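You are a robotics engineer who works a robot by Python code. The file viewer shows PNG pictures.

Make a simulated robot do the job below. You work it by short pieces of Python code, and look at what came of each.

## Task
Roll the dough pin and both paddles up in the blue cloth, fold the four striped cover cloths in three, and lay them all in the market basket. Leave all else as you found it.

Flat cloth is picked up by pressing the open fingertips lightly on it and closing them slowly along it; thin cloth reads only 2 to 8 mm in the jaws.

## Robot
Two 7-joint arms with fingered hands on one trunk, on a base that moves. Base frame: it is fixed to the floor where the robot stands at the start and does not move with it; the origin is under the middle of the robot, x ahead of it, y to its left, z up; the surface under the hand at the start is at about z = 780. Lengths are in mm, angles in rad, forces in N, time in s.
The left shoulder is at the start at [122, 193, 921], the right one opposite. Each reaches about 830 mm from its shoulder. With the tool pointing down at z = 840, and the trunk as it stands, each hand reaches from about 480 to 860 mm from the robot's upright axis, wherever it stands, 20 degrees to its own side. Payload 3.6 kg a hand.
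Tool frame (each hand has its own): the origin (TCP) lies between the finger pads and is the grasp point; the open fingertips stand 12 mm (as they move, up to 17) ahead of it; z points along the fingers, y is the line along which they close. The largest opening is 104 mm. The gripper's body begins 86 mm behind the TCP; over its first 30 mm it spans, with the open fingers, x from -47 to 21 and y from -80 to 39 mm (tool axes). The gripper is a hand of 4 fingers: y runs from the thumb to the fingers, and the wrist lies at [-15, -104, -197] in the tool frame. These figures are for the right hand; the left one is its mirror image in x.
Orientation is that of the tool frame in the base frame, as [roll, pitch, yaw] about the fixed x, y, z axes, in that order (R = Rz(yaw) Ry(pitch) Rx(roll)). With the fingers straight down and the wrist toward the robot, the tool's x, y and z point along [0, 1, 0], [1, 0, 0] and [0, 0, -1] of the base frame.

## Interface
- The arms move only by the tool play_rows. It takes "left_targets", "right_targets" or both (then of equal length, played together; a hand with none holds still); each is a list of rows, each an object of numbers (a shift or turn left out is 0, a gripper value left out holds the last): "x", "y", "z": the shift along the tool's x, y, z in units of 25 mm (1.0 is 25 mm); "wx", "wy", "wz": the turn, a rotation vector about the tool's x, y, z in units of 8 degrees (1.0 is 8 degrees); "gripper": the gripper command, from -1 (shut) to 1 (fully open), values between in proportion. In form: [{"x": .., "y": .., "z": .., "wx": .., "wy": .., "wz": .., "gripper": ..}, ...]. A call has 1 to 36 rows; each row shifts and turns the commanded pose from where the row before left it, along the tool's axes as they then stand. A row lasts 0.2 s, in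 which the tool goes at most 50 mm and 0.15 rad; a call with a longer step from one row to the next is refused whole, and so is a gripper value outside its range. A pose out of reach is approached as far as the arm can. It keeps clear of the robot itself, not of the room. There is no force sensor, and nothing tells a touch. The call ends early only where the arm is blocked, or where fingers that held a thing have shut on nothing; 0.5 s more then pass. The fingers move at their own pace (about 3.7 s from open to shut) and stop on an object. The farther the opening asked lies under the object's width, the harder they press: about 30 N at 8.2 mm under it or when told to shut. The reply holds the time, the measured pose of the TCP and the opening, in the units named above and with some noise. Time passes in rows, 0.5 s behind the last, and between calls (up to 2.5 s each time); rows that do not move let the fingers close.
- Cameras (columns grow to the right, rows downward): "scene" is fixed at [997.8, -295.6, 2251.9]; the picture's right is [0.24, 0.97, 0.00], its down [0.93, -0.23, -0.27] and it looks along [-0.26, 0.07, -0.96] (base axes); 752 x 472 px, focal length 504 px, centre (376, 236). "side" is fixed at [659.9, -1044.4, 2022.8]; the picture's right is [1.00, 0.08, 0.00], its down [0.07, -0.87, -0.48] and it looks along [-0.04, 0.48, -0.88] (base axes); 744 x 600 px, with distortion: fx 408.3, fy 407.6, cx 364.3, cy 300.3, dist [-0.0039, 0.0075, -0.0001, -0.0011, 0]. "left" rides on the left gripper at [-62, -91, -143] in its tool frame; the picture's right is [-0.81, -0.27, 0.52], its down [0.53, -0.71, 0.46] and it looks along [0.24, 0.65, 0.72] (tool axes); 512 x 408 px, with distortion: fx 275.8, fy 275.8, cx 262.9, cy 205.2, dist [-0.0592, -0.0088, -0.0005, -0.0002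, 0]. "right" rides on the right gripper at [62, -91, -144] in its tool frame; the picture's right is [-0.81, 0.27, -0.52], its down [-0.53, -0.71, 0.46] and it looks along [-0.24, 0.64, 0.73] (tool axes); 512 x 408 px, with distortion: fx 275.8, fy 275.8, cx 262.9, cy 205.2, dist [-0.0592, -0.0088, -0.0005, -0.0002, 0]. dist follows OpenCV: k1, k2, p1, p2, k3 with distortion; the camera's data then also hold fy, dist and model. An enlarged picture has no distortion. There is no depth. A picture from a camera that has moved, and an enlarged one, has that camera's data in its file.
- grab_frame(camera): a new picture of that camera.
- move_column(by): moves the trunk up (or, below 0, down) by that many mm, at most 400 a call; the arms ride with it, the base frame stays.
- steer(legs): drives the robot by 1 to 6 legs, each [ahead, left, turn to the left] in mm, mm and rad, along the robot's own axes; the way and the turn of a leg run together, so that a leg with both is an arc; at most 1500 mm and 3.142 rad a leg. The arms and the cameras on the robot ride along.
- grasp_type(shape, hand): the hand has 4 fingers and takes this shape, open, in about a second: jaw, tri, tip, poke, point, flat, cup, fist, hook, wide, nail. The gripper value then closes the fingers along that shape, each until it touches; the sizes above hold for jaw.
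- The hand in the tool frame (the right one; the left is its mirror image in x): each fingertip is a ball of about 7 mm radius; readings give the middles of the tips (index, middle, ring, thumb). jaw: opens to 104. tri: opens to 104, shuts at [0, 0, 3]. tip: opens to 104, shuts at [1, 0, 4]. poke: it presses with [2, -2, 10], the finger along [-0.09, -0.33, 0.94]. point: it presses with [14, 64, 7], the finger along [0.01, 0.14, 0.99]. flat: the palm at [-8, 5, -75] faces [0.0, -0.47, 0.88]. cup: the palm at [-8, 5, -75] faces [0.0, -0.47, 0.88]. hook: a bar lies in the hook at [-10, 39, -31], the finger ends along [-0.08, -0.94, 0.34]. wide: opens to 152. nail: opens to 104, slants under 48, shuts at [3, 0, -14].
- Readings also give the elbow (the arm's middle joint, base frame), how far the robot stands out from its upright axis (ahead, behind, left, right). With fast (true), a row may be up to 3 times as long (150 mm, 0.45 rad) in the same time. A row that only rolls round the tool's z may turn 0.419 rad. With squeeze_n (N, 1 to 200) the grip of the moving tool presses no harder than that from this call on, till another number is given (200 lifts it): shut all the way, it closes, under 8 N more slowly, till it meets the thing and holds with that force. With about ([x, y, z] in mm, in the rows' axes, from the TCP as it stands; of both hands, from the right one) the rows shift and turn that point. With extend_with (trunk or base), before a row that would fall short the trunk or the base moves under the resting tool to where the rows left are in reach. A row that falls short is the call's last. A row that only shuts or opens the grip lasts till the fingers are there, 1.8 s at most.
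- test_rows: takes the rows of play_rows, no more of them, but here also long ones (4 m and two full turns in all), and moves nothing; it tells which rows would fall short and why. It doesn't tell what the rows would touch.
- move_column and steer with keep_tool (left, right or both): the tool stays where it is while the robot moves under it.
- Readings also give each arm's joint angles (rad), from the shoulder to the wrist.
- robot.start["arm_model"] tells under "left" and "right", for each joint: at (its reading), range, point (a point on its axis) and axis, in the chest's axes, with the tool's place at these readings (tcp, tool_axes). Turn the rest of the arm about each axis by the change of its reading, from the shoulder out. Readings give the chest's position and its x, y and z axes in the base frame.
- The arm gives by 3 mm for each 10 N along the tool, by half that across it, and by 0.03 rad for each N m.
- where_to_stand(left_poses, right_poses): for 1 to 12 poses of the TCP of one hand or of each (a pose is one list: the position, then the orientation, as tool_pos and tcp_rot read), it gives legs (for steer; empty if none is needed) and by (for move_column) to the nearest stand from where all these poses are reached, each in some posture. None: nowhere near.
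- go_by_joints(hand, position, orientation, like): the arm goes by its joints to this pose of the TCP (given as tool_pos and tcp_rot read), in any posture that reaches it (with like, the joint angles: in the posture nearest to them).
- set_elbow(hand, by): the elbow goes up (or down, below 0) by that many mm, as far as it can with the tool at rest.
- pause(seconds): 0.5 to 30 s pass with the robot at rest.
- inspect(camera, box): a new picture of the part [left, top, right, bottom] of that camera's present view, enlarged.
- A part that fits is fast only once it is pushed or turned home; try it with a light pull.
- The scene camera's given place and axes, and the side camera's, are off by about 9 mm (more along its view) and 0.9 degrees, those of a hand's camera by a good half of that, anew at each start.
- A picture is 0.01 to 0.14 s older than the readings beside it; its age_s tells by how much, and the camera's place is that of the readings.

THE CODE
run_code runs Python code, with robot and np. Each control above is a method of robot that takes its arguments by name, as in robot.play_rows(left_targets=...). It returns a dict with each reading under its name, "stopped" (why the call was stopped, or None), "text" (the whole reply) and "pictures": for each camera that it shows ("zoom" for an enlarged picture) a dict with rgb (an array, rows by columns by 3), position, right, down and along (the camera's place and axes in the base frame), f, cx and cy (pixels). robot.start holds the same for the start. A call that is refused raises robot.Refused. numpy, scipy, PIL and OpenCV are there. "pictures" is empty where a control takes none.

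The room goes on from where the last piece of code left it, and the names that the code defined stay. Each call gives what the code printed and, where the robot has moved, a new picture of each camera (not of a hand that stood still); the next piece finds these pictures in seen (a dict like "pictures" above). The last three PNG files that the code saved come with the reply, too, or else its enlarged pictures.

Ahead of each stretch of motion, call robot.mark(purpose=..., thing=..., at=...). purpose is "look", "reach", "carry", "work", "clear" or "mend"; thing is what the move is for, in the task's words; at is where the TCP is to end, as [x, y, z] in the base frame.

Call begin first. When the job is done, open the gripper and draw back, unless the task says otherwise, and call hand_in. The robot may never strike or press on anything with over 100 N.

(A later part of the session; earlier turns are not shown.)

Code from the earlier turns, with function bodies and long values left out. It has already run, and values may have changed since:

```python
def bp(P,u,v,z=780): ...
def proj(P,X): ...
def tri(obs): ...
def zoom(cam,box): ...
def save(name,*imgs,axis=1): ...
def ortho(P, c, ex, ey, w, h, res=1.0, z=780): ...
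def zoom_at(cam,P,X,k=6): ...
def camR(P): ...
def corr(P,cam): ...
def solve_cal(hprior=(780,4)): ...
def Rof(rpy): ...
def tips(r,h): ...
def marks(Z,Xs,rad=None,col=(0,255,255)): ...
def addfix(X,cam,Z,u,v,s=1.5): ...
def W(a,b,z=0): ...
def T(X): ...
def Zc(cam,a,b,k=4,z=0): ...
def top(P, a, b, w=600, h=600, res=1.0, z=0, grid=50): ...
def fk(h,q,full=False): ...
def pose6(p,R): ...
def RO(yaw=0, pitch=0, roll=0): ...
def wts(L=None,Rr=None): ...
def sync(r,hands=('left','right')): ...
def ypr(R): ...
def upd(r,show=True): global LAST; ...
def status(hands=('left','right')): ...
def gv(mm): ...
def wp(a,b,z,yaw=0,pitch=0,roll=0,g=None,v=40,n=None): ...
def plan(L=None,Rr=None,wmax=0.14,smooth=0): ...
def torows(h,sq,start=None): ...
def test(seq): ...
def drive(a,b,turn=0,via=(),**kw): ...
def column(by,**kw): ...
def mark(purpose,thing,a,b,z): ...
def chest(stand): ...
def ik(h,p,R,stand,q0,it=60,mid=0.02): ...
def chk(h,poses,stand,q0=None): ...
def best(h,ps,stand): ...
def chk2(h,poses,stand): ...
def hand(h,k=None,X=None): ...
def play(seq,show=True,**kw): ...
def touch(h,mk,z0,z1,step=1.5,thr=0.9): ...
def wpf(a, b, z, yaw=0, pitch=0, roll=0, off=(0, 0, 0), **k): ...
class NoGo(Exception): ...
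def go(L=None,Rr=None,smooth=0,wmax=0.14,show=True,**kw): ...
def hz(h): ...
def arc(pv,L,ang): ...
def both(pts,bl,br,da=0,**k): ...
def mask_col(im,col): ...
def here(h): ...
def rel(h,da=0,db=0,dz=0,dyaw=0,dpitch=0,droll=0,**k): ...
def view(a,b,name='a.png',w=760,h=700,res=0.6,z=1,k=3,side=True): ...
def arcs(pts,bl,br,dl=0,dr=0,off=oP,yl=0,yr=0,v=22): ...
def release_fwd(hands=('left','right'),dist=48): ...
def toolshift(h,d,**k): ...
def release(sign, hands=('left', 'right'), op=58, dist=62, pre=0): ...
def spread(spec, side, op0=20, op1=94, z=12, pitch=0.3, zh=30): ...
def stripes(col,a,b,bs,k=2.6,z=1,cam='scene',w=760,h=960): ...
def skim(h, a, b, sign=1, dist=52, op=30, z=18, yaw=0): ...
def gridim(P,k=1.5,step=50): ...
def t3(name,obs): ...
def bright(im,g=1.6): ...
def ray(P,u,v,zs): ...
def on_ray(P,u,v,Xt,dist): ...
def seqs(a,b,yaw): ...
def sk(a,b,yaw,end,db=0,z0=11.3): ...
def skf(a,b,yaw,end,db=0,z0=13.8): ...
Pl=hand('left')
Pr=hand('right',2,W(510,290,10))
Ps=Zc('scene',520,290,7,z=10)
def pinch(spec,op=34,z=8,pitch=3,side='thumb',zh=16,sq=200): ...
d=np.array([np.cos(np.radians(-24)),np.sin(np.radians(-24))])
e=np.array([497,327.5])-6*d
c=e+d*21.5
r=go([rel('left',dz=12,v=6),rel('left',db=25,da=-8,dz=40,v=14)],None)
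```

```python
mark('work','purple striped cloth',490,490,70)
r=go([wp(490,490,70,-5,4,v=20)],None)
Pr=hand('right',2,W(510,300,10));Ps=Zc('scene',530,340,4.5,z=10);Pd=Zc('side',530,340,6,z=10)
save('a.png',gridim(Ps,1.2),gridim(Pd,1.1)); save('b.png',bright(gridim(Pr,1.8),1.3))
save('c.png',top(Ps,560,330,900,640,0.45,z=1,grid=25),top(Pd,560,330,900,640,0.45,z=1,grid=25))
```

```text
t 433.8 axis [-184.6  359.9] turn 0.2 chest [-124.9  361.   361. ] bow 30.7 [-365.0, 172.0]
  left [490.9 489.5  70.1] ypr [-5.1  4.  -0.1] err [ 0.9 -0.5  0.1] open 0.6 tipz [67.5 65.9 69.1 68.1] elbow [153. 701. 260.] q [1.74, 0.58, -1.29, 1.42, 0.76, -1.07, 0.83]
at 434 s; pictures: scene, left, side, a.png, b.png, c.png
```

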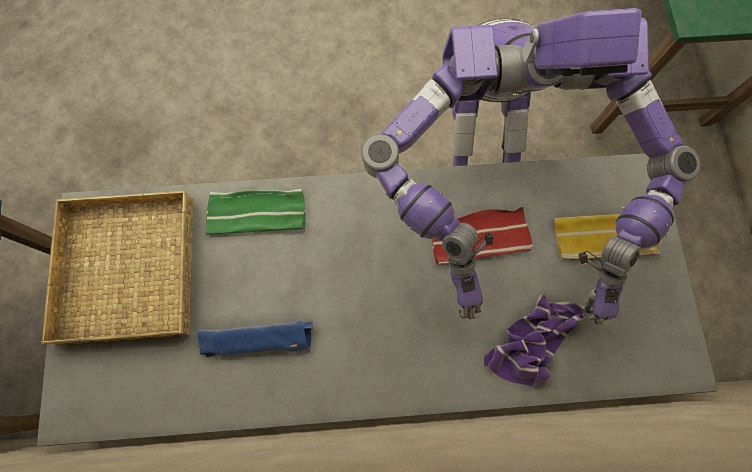

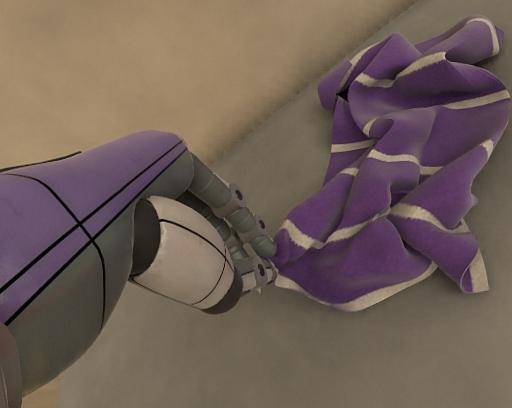

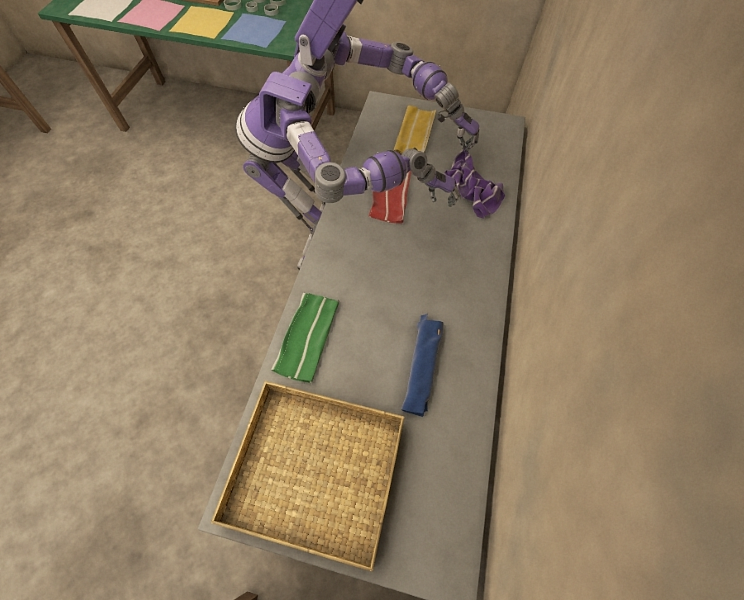

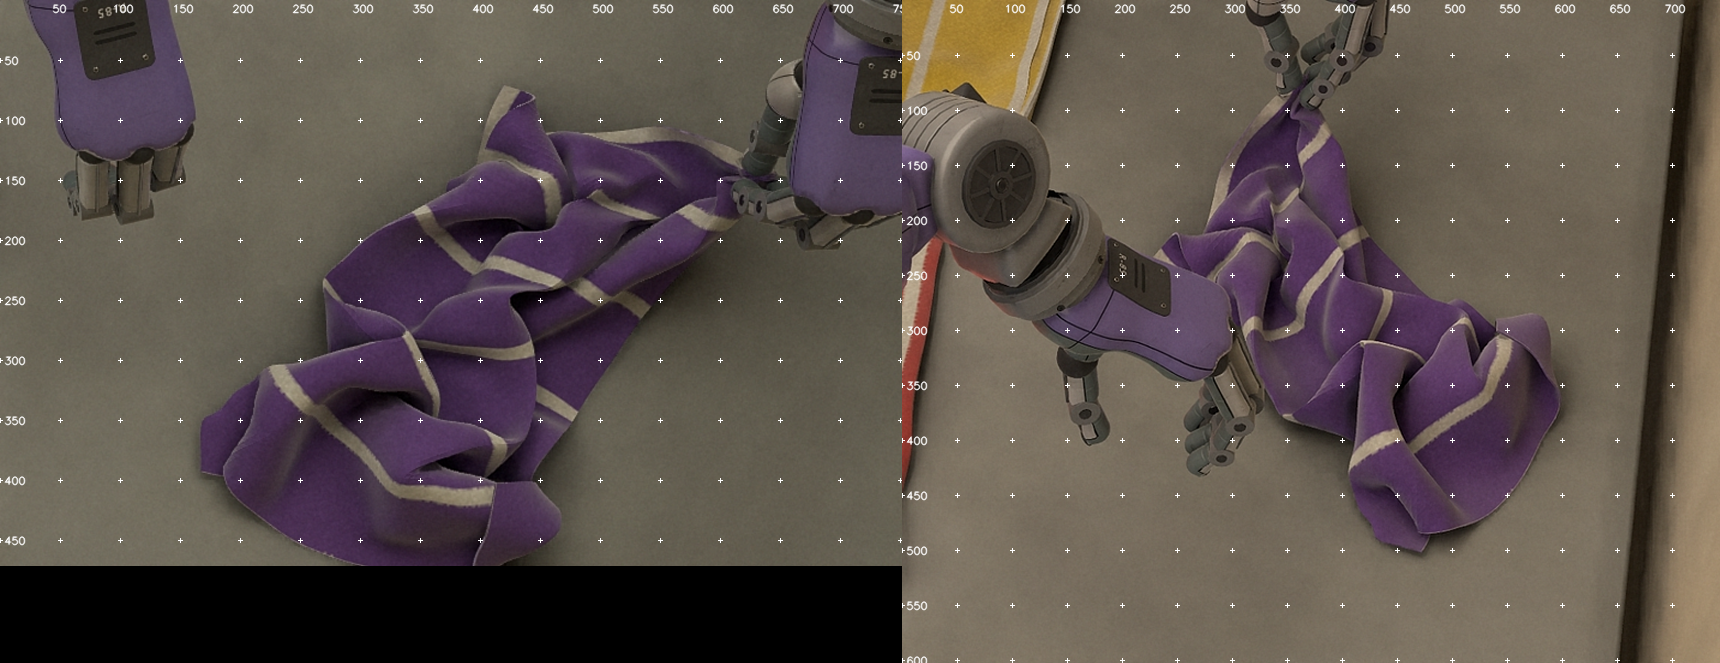

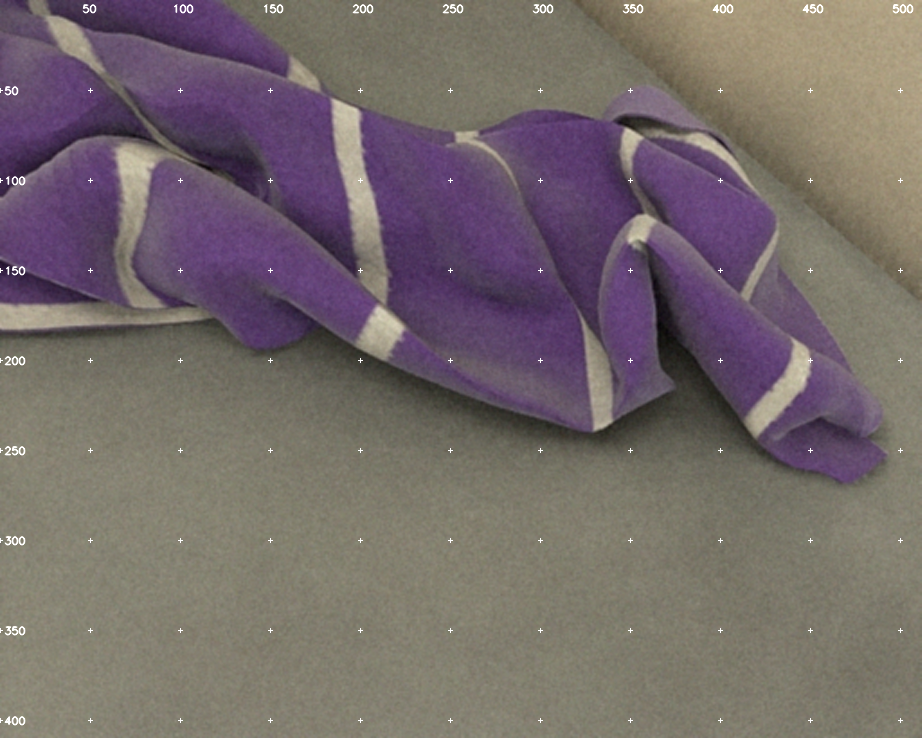

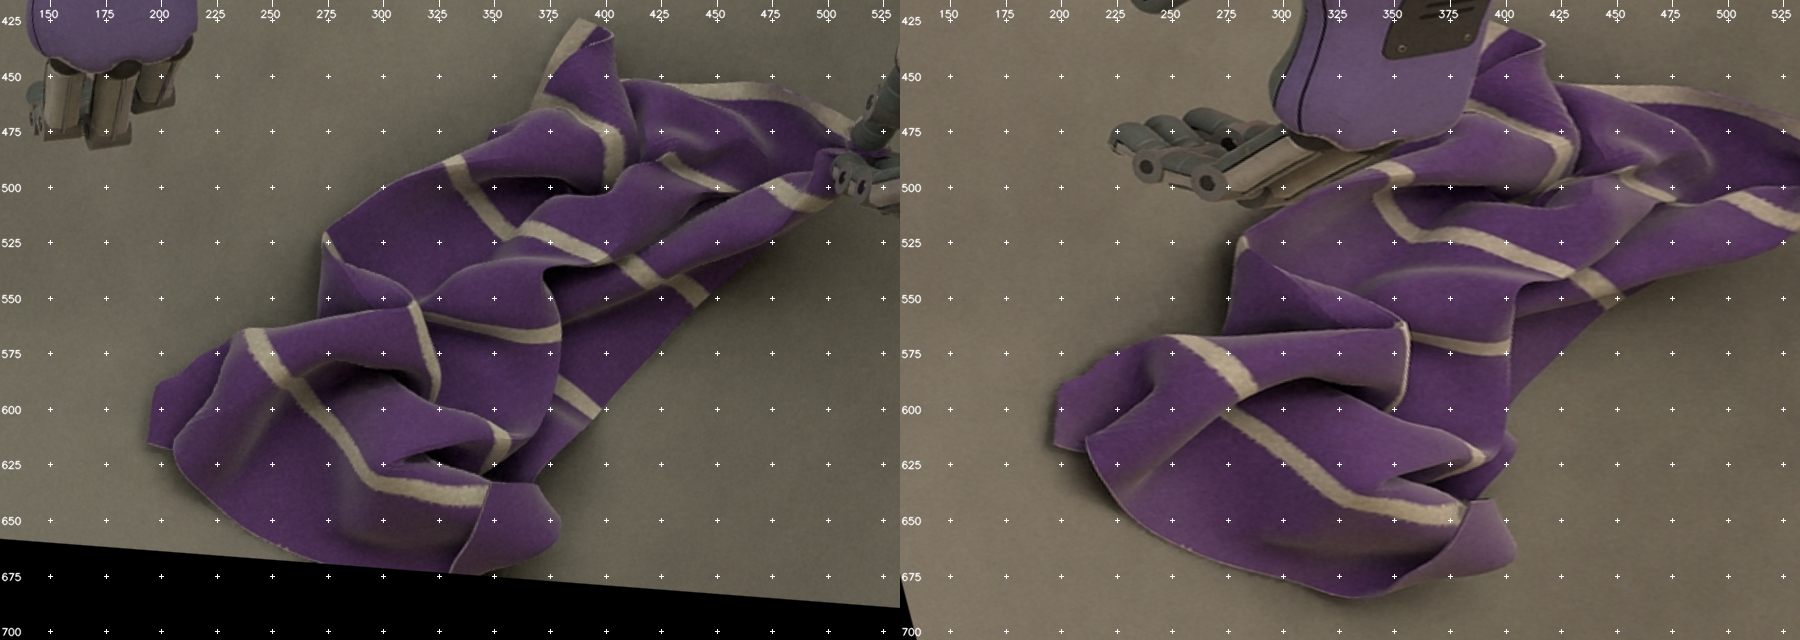

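```python
mark('work','purple striped cloth',470,520,190)
r=go([wp(470,520,190,-5,8,-15,v=20)],None)
Ps=Zc('scene',490,400,4.5,z=40);Pd=Zc('side',490,400,6,z=40);Pl=hand('left');Pr=hand('right')
save('a.png',bright(gridim(Ps,1.2),1.3),bright(gridim(Pd,1.1),1.3)); save('b.png',bright(gridim(Pr,1.6),1.3),bright(gridim(Pl,1.6),1.3))
```

```text
t 435.8 axis [-184.6  359.9] turn 0.2 chest [-124.9  361.   361.4] bow 30.7 [-365.0, 172.0]
  left [470.6 519.1 191. ] ypr [ -5.2   7.8 -14.8] err [ 0.6 -0.9  1. ] open 0.3 tipz [191.  184.8 183.  189.4] elbow [120. 761. 295.] q [1.81, 0.8, -1.1, 1.61, 1.08, -1.06, 0.75]
at 436 s; pictures: scene, left, side, a.png, b.png
```

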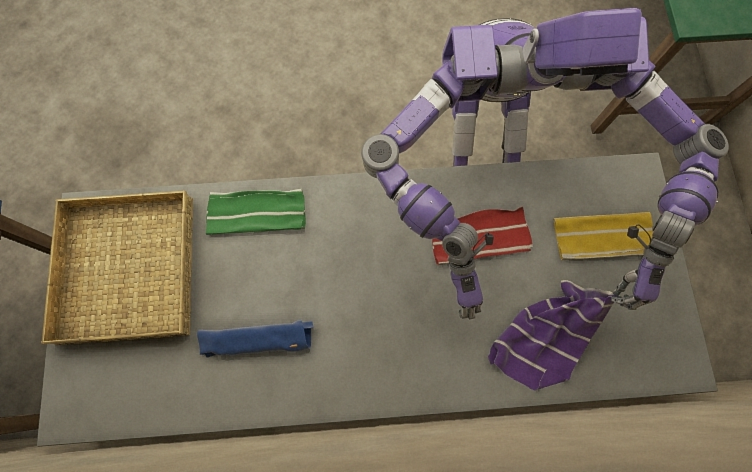

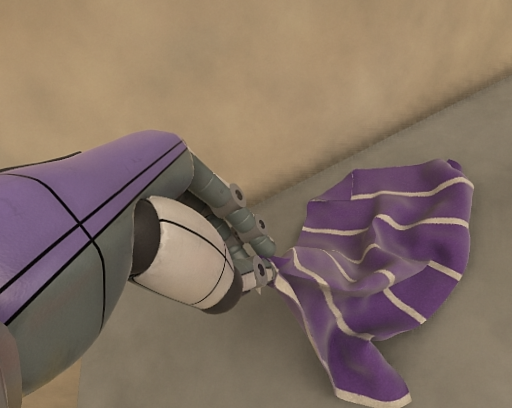

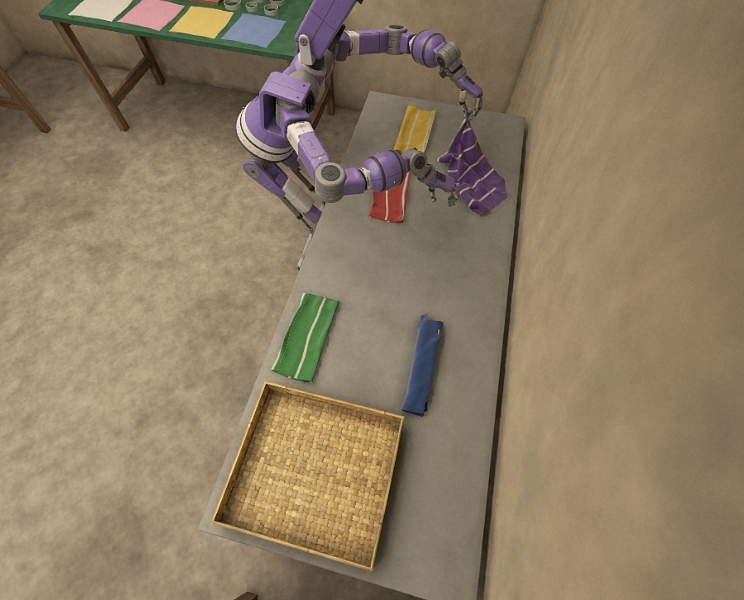

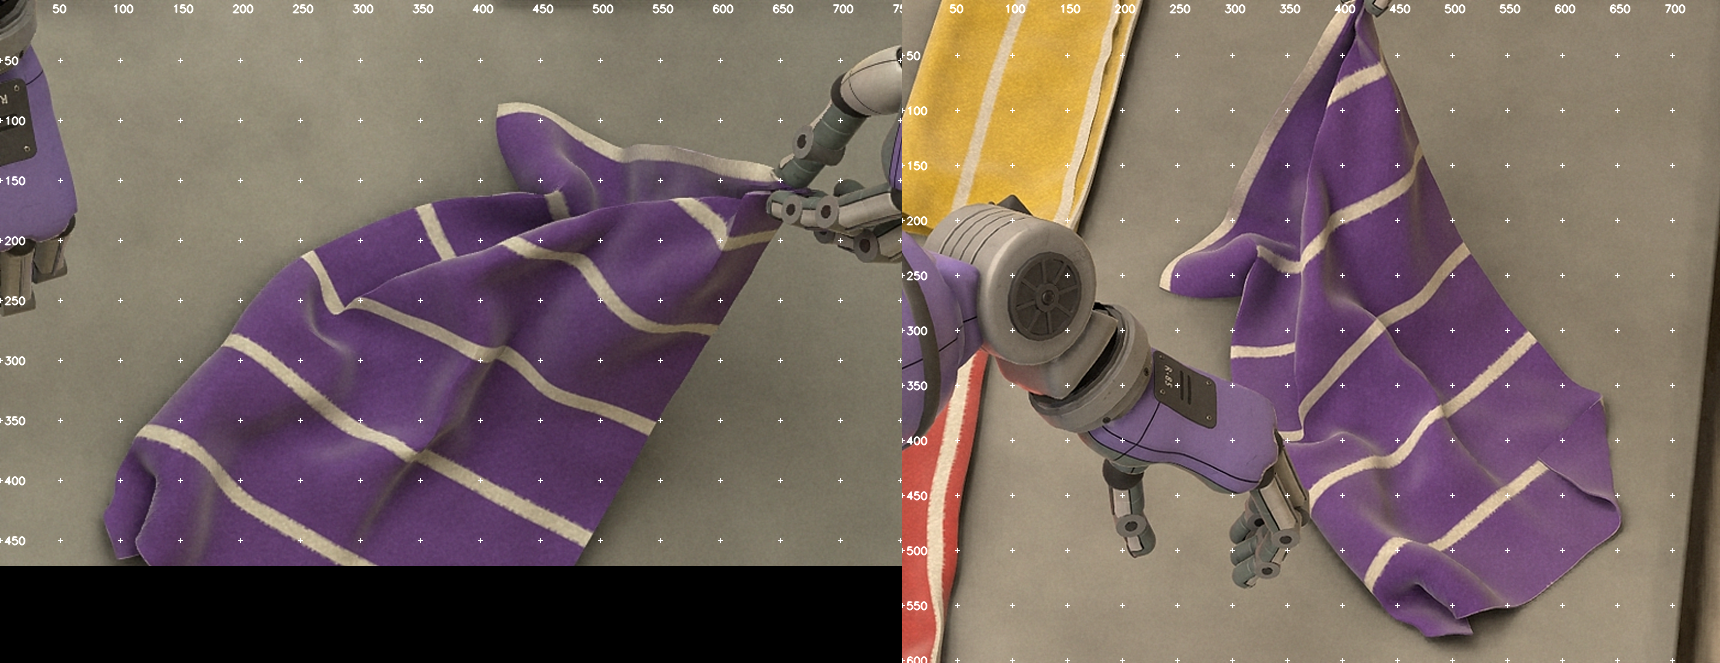

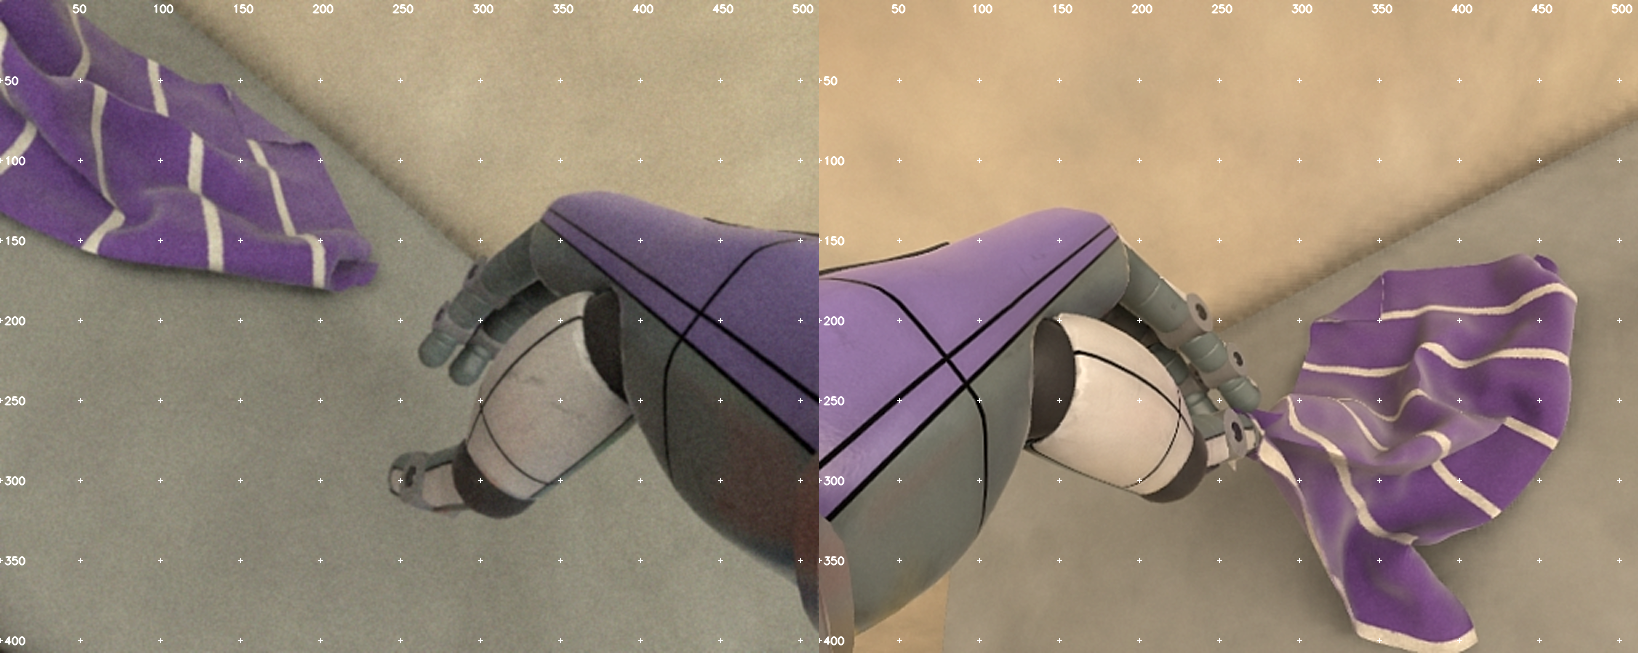

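```python
Pz=corr(zoom('left',[310,310,433,408]),'left'); Pe=Zc('side',420,480,14,z=10); Pf=Zc('scene',420,480,12,z=10)
save('a.png',bright(gridim(Pf,1.1),1.4),bright(gridim(Pe,1.1),1.4)); save('b.png',bright(gridim(Pz,1.6),1.3))
C=t3('corner',[(Ps,415,87),(Pd,234,262),(Pl,410,401)])
B=t3('bend',[(Ps,515,125),(Pd,298,192),(Pl,335,397)])
S1=t3('stripe1 at side',[(Ps,458,163),(Pd,322,226),(Pl,370,340)])
print(np.linalg.norm(C-B),np.linalg.norm(B-np.array([470,519,188])),np.linalg.norm(C-S1))
save('c.png',top(Pf,430,480,600,500,0.25,z=1,grid=25),top(Pe,430,480,600,500,0.25,z=1,grid=25),top(Pz,430,480,600,500,0.25,z=1,grid=25))
```

```text
corner [389.4 459.1  -1.6] [np.float64(1.5324789726254626), np.float64(0.3517646590091878), np.float64(1.4118495251120158)]
bend [421.1 518.   14.8] [np.float64(5.025124136933716), np.float64(2.93901322348815), np.float64(3.109390982690698)]
stripe1 at side [444.6 464.9  36.2] [np.float64(2.9206330562655403), np.float64(1.9545369467736975), np.float64(1.4513116126573393)]
68.87864349709318 179.96664878567344 67.17564908388208
at 436 s; pictures: a.png, b.png, c.png
```

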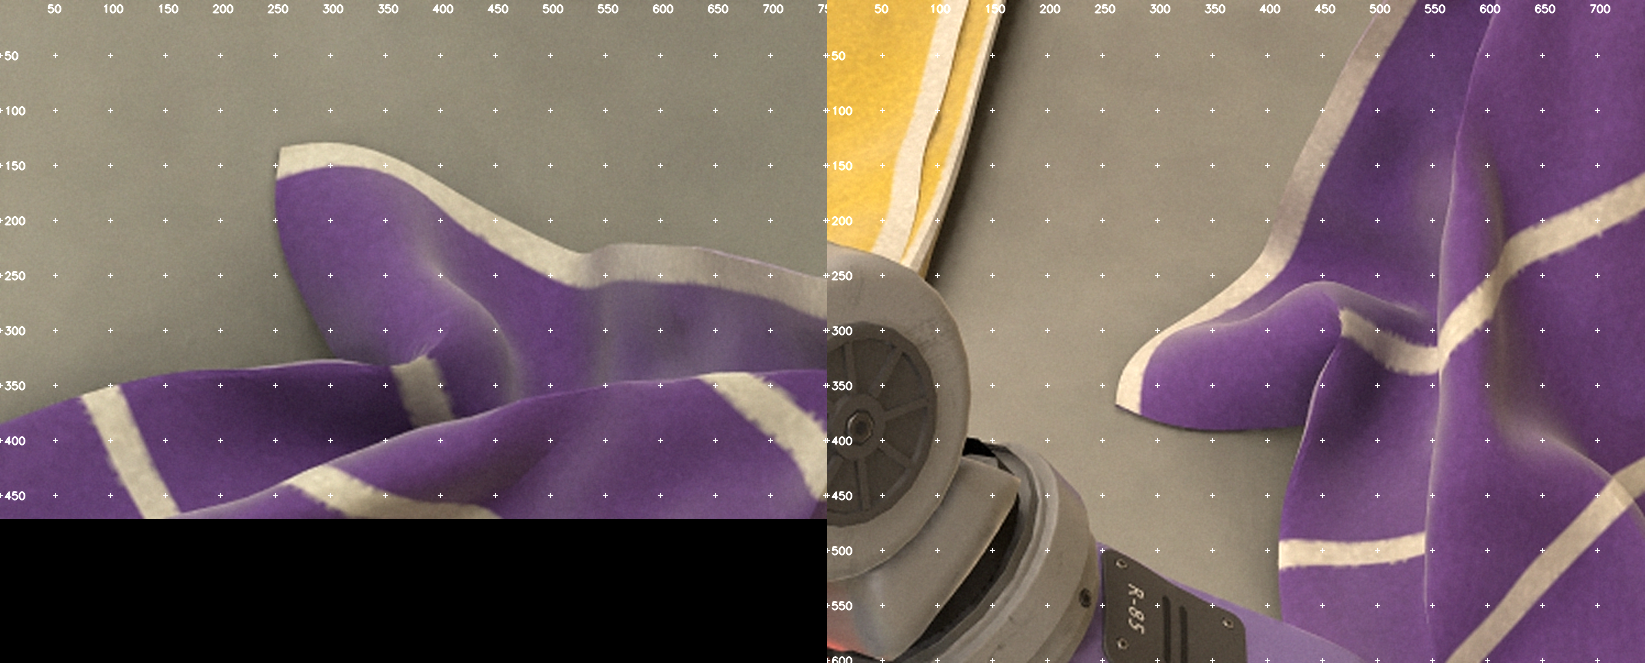

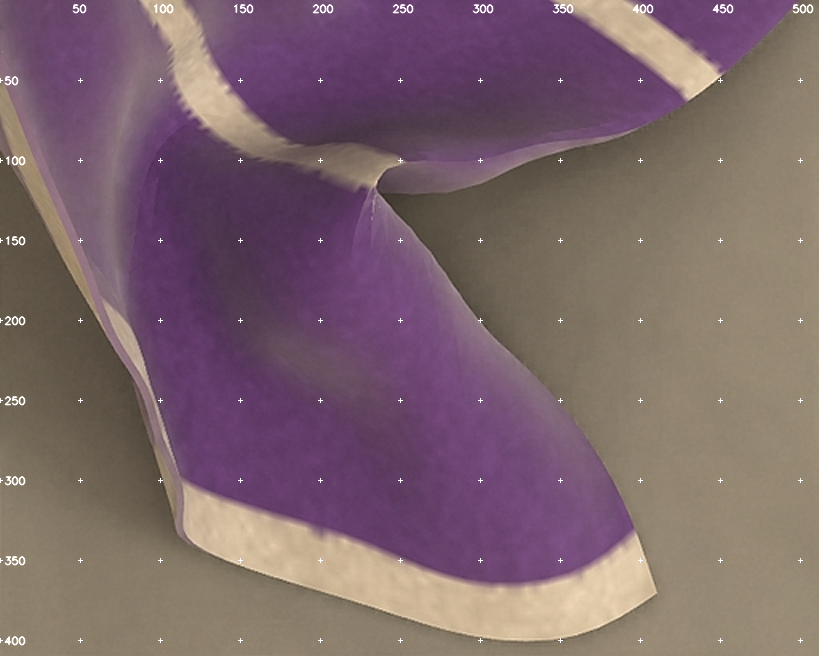

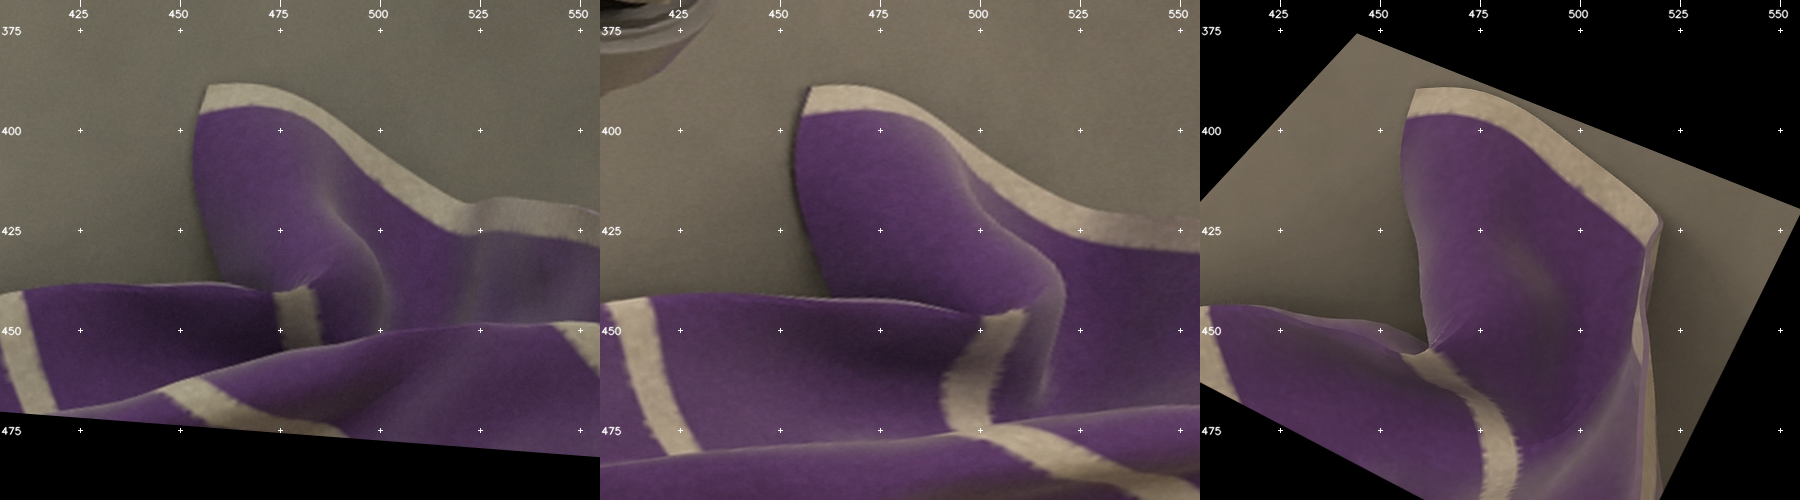

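```python
mark('reach','purple striped cloth',424,478,9)
d=np.array([np.cos(np.radians(12)),np.sin(np.radians(12))]); e=np.array([389,470.5])-3*d; c=e+d*20.5
r=go(None,[wp(402,400,75,12,4,g=40,v=45),wp(*c,40,12,3.5,g=40,v=25)],smooth=1,show=False)
r=pinch({'right':(*e,12)},op=40,z=7.5,pitch=3.5,side='thumb')
mark('work','purple striped cloth',430,300,430)
r=go(None,[rel('right',dz=12,v=6),rel('right',db=-25,dz=40,v=14)])
print(r['right_fingertips'])
save('a.png',bright(hz('right')['rgb'],1.3),bright(Zc('scene',430,470,8,z=40)['rgb'],1.3))
```

```text
t 443.3 axis [-184.6  359.9] turn 0.2 chest [-125.1  361.1  360.3] bow 30.8 [-365.0, 172.0]
  right [424.5 479.3   9.9] ypr [12.   3.5  0.2] err [-0.2  1.2  1.4] open 5.2 tipz [ 7.   7.8 10.4 11.9] elbow [187. 184. 244.] q [1.76, 0.05, -1.57, 1.24, 0.59, -1.11, 1.2]
right [[7.1, 7.2, 3.4], [-11.8, 8.3, 2.6], [-28.1, 4.5, -0.3], [-0.5, 0.8, -2.0]]
t 444.8 axis [-184.6  359.9] turn 0.2 chest [-124.9  361.2  360. ] bow 30.8 [-365.0, 172.0]
  right [424.8 453.6  48.9] ypr [11.9  3.5  0.2] err [0.1 0.6 0.4] open 1.7 tipz [45.4 45.6 48.7 50.3] elbow [194. 152. 265.] q [1.83, 0.15, -1.54, 1.38, 0.66, -1.18, 1.18]
[[6.0, 7.0, 3.9], [-12.0, 9.1, 3.8], [-28.4, 3.4, 0.3], [-0.8, 2.7, -1.2]]
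at 445 s; pictures: scene, right, side, a.png
```

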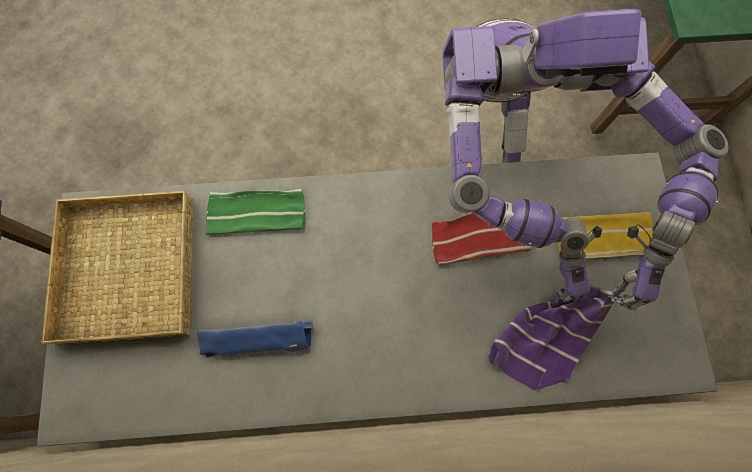

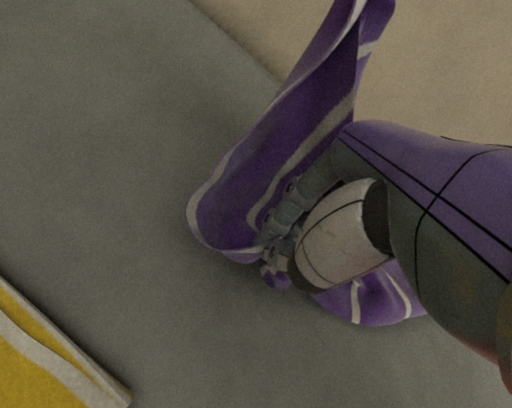

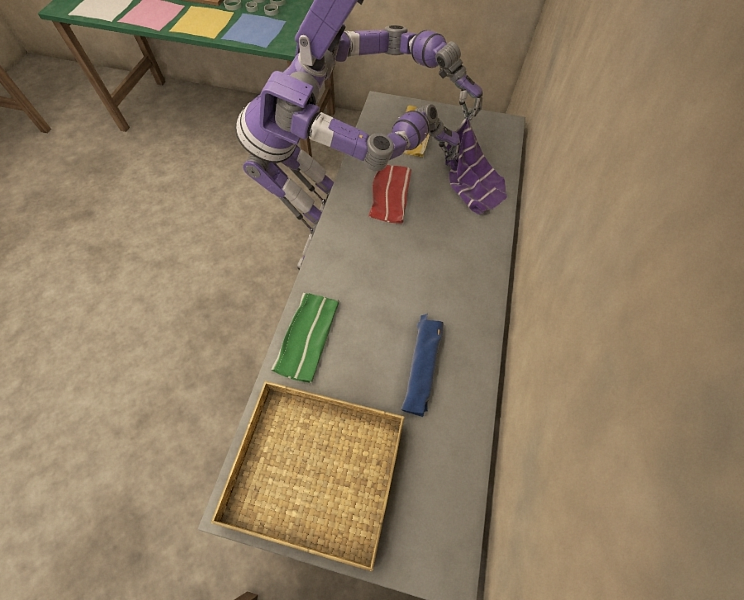

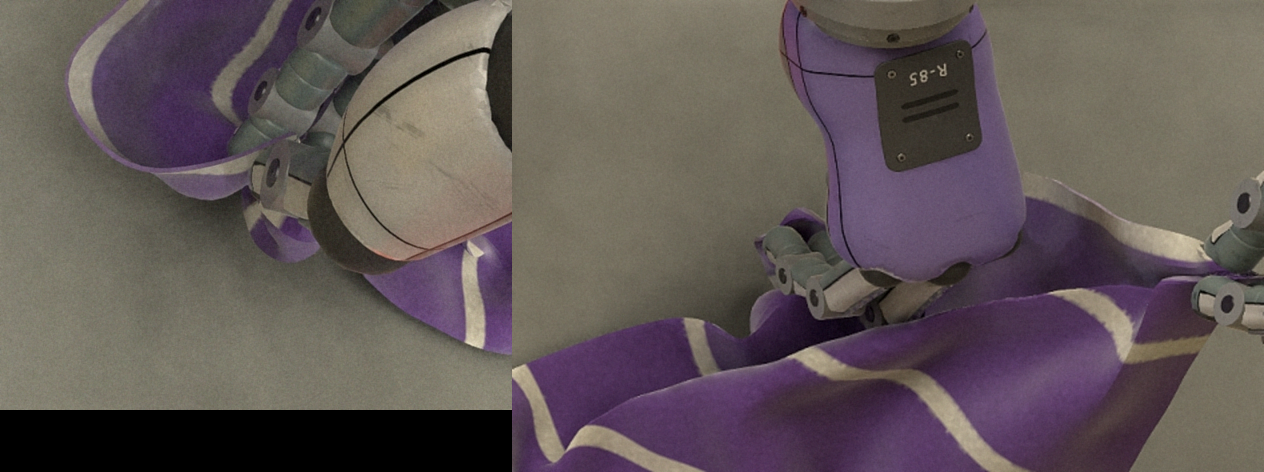

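```python
mark('work','purple striped cloth',460,240,470)
r=go([wp(470,520,240,-4,12,-15,v=25),wp(465,492,365,-2,22,-15,v=28),wp(460,482,470,0,30,-12,v=28)],
     [wp(432,335,150,8,10,6,v=25),wp(450,255,335,3,22,12,v=28),wp(460,240,470,0,30,12,v=28)],smooth=1)
Ps=Zc('scene',460,360,3,z=300); Pd=Zc('side',460,360,4,z=280)
save('a.png',bright(Ps['rgb'],1.4),bright(Pd['rgb'],1.4)); save('b.png',bright(hz('right')['rgb'],1.3),bright(hz('left')['rgb'],1.3))
```

```text
t 449.6 axis [-184.6  359.9] turn 0.2 chest [-125.1  361.1  362.2] bow 30.7 [-365.0, 172.0]
  left [461.4 481.1 471. ] ypr [  0.3  30.1 -12.2] err [ 1.4 -0.9  1. ] open 0.3 tipz [474.2 469.3 465.7 467.5] elbow [147. 727. 406.] q [2.25, 0.66, -1.0, 1.66, 0.92, -1.34, 0.92]
  right [459.9 240.4 470.8] ypr [-0.2 30.  12.1] err [-0.1  0.4  0.8] open 1.2 tipz [471.7 470.8 466.9 472.4] elbow [135. -15. 427.] q [2.36, 0.71, -1.16, 1.67, 0.99, -1.27, 0.97]
at 450 s; pictures: scene, right, left, side, a.png, b.png
```

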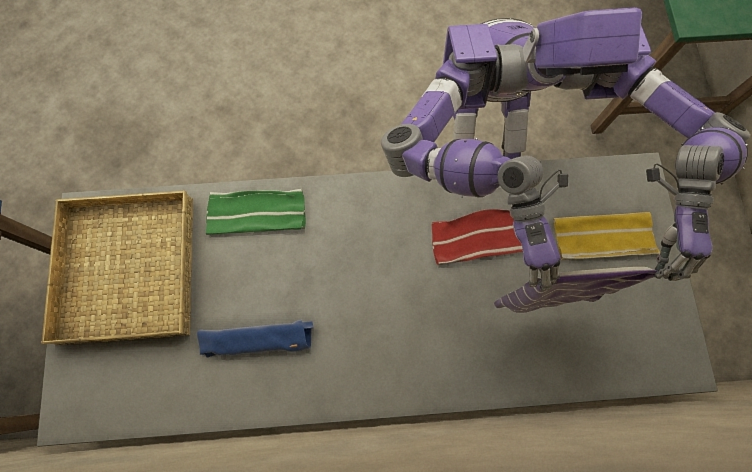

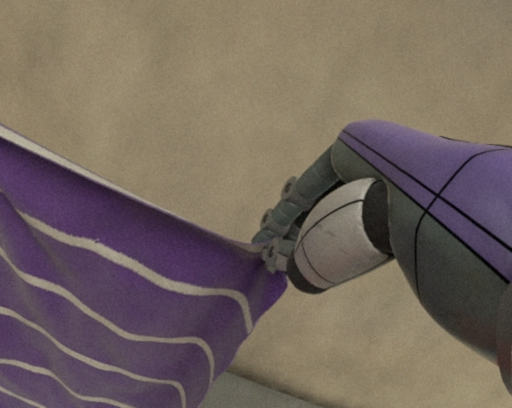

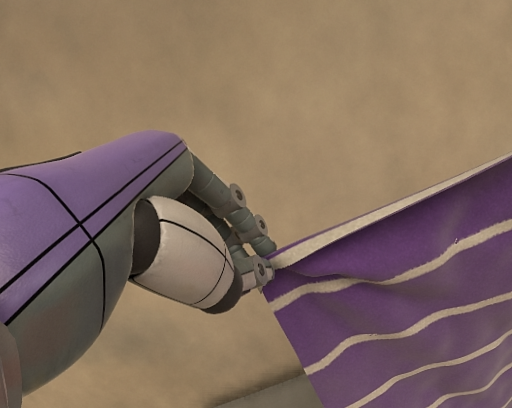

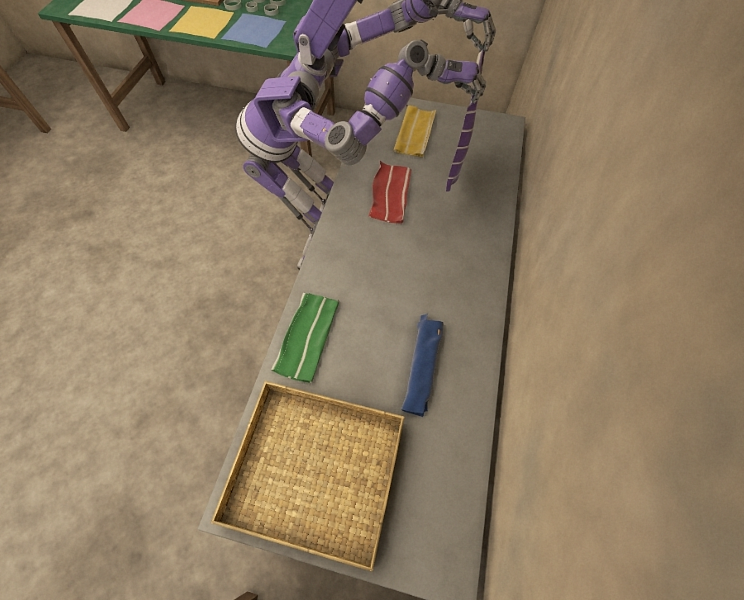

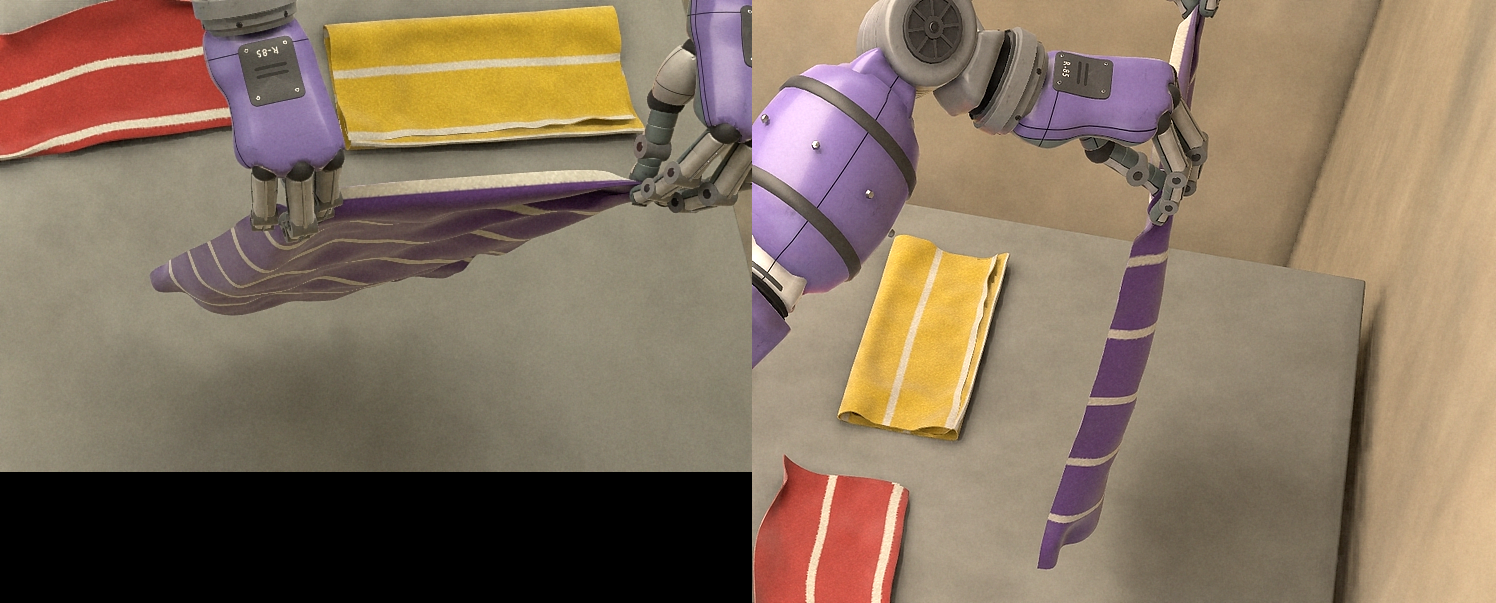

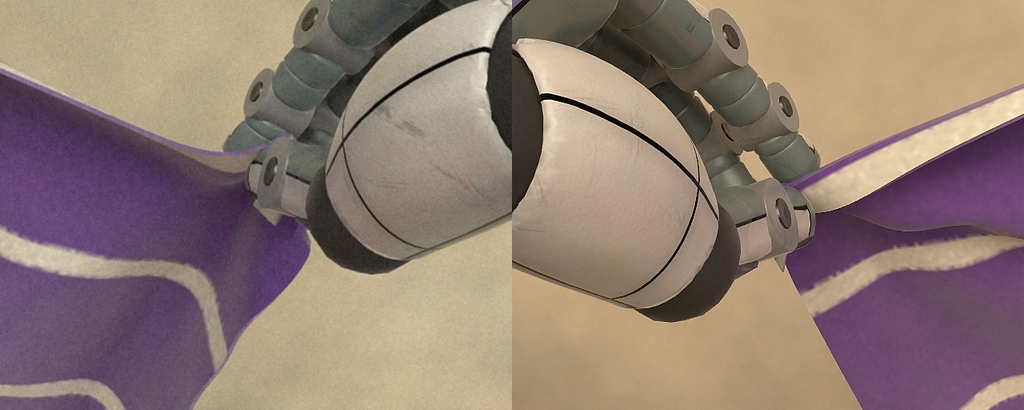

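```python
mark('carry','purple striped cloth',355,-210,470)
drive(-288,-78,0)
Ps=Zc('scene',355,-90,3,z=300); Pd=Zc('side',355,-90,3.5,z=280)
save('a.png',bright(gridim(Ps,1),1.4),bright(gridim(Pd,1),1.4))
```

```text
t 454.7 axis [-282.1  -81.3] turn 0.5 chest [-224.2  -83.5  362.3] bow 30.6 [-366.0, 170.0]
  left [361.3  39.5 470.3] ypr [  0.6  30.1 -12.1] err [0. 0. 0.] open 0.3 tipz [473.5 468.6 465.  466.8] elbow [ 46. 285. 406.] q [2.25, 0.66, -1.0, 1.66, 0.92, -1.34, 0.92]
  right [ 362.  -200.9  469.6] ypr [ 0.2 30.  12.1] err [0. 0. 0.] open 1.2 tipz [470.5 469.6 465.7 471.2] elbow [  38. -457.  426.] q [2.36, 0.71, -1.16, 1.67, 0.99, -1.26, 0.97]
at 455 s; pictures: scene, right, left, side, a.png
```

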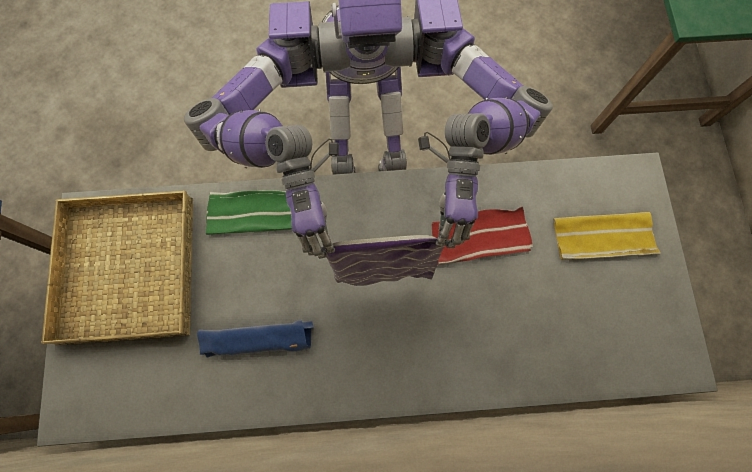

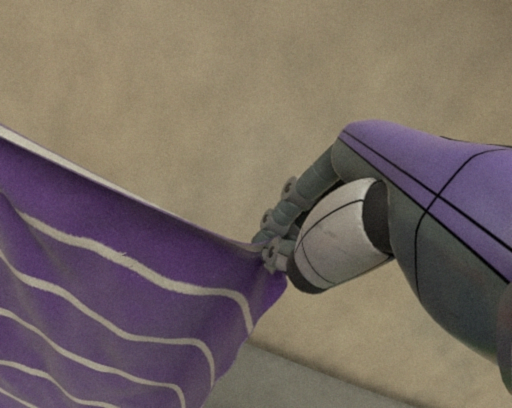

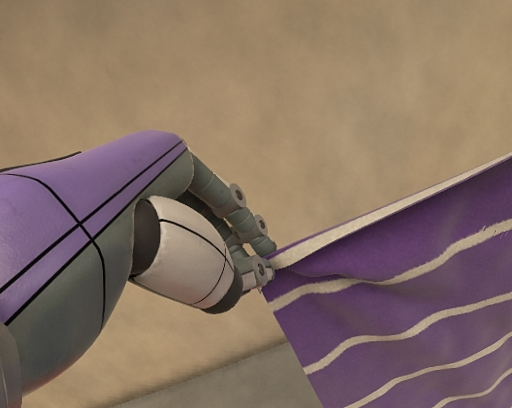

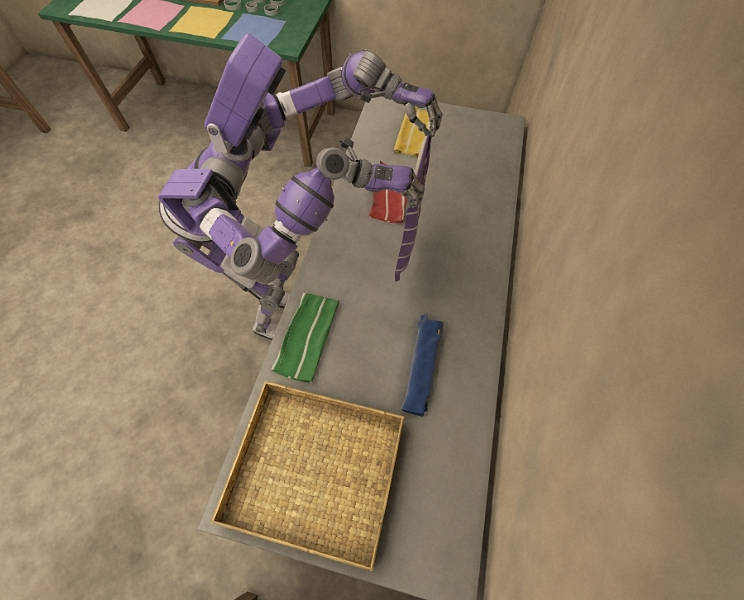

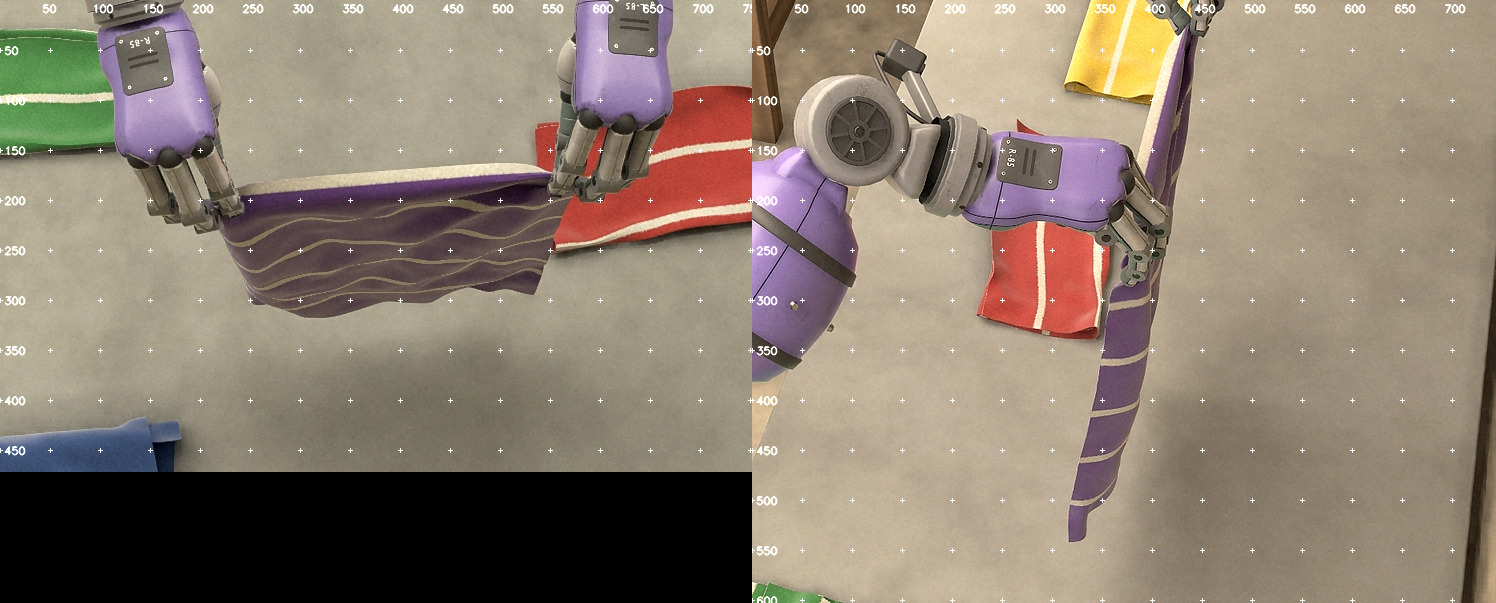

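```python
t3('right bottom corner',[(Ps,252,304),(Pd,318,541)])
mark('work','purple striped cloth',112,30,55)
pts=[(470,452,34,35),(560,432,40,30),(535,392,38,22),(455,325,30,26),(345,232,18,28),(235,142,4,28),(160,86,-8,22),(110,56,-14,14)]
L=[];Rr=[]
for i,(a,z,p,v) in enumerate(pts):
    s=min(1,(i+1)/2); u=max(0,(i-1)/6)
    L.append(wp(a+14*u,39.5-8*s,z-14*(1-u)*s,0,p,-12+8*u,v=v)); Rr.append(wp(a,-201-8*s,z,18*s*(1-0.7*u),p,12-8*u,v=v))
r=go(L,Rr,smooth=2)
view(300,-90,'b.png',w=700,h=900,res=0.55,k=2.6)
```

```text
right bottom corner [ 350.6 -206.    61.1] [np.float64(4.799634986605896), np.float64(4.799634986605879)]
t 463.3 axis [-282.1  -81.1] turn 0.5 chest [-224.1  -82.2  362. ] bow 30.7 [-366.0, 170.0]
  left [122.9  32.   56.6] ypr [ -0.1 -14.1  -3.9] err [-1.1  0.5  0.6] open 0.3 tipz [51.7 49.7 53.4 56.4] elbow [-17. 336. 246.] q [1.57, 0.88, -1.28, 2.32, 0.85, -1.55, 1.37]
  right [ 109.9 -208.2   57. ] ypr [  5.4 -14.    4. ] err [-0.1  0.8  1. ] open 0.9 tipz [52.3 50.1 55.2 58.6] elbow [ -25. -519.  275.] q [1.68, 1.0, -1.42, 2.38, 0.89, -1.42, 1.34]
at 463 s; pictures: scene, right, left, side, b.png
```

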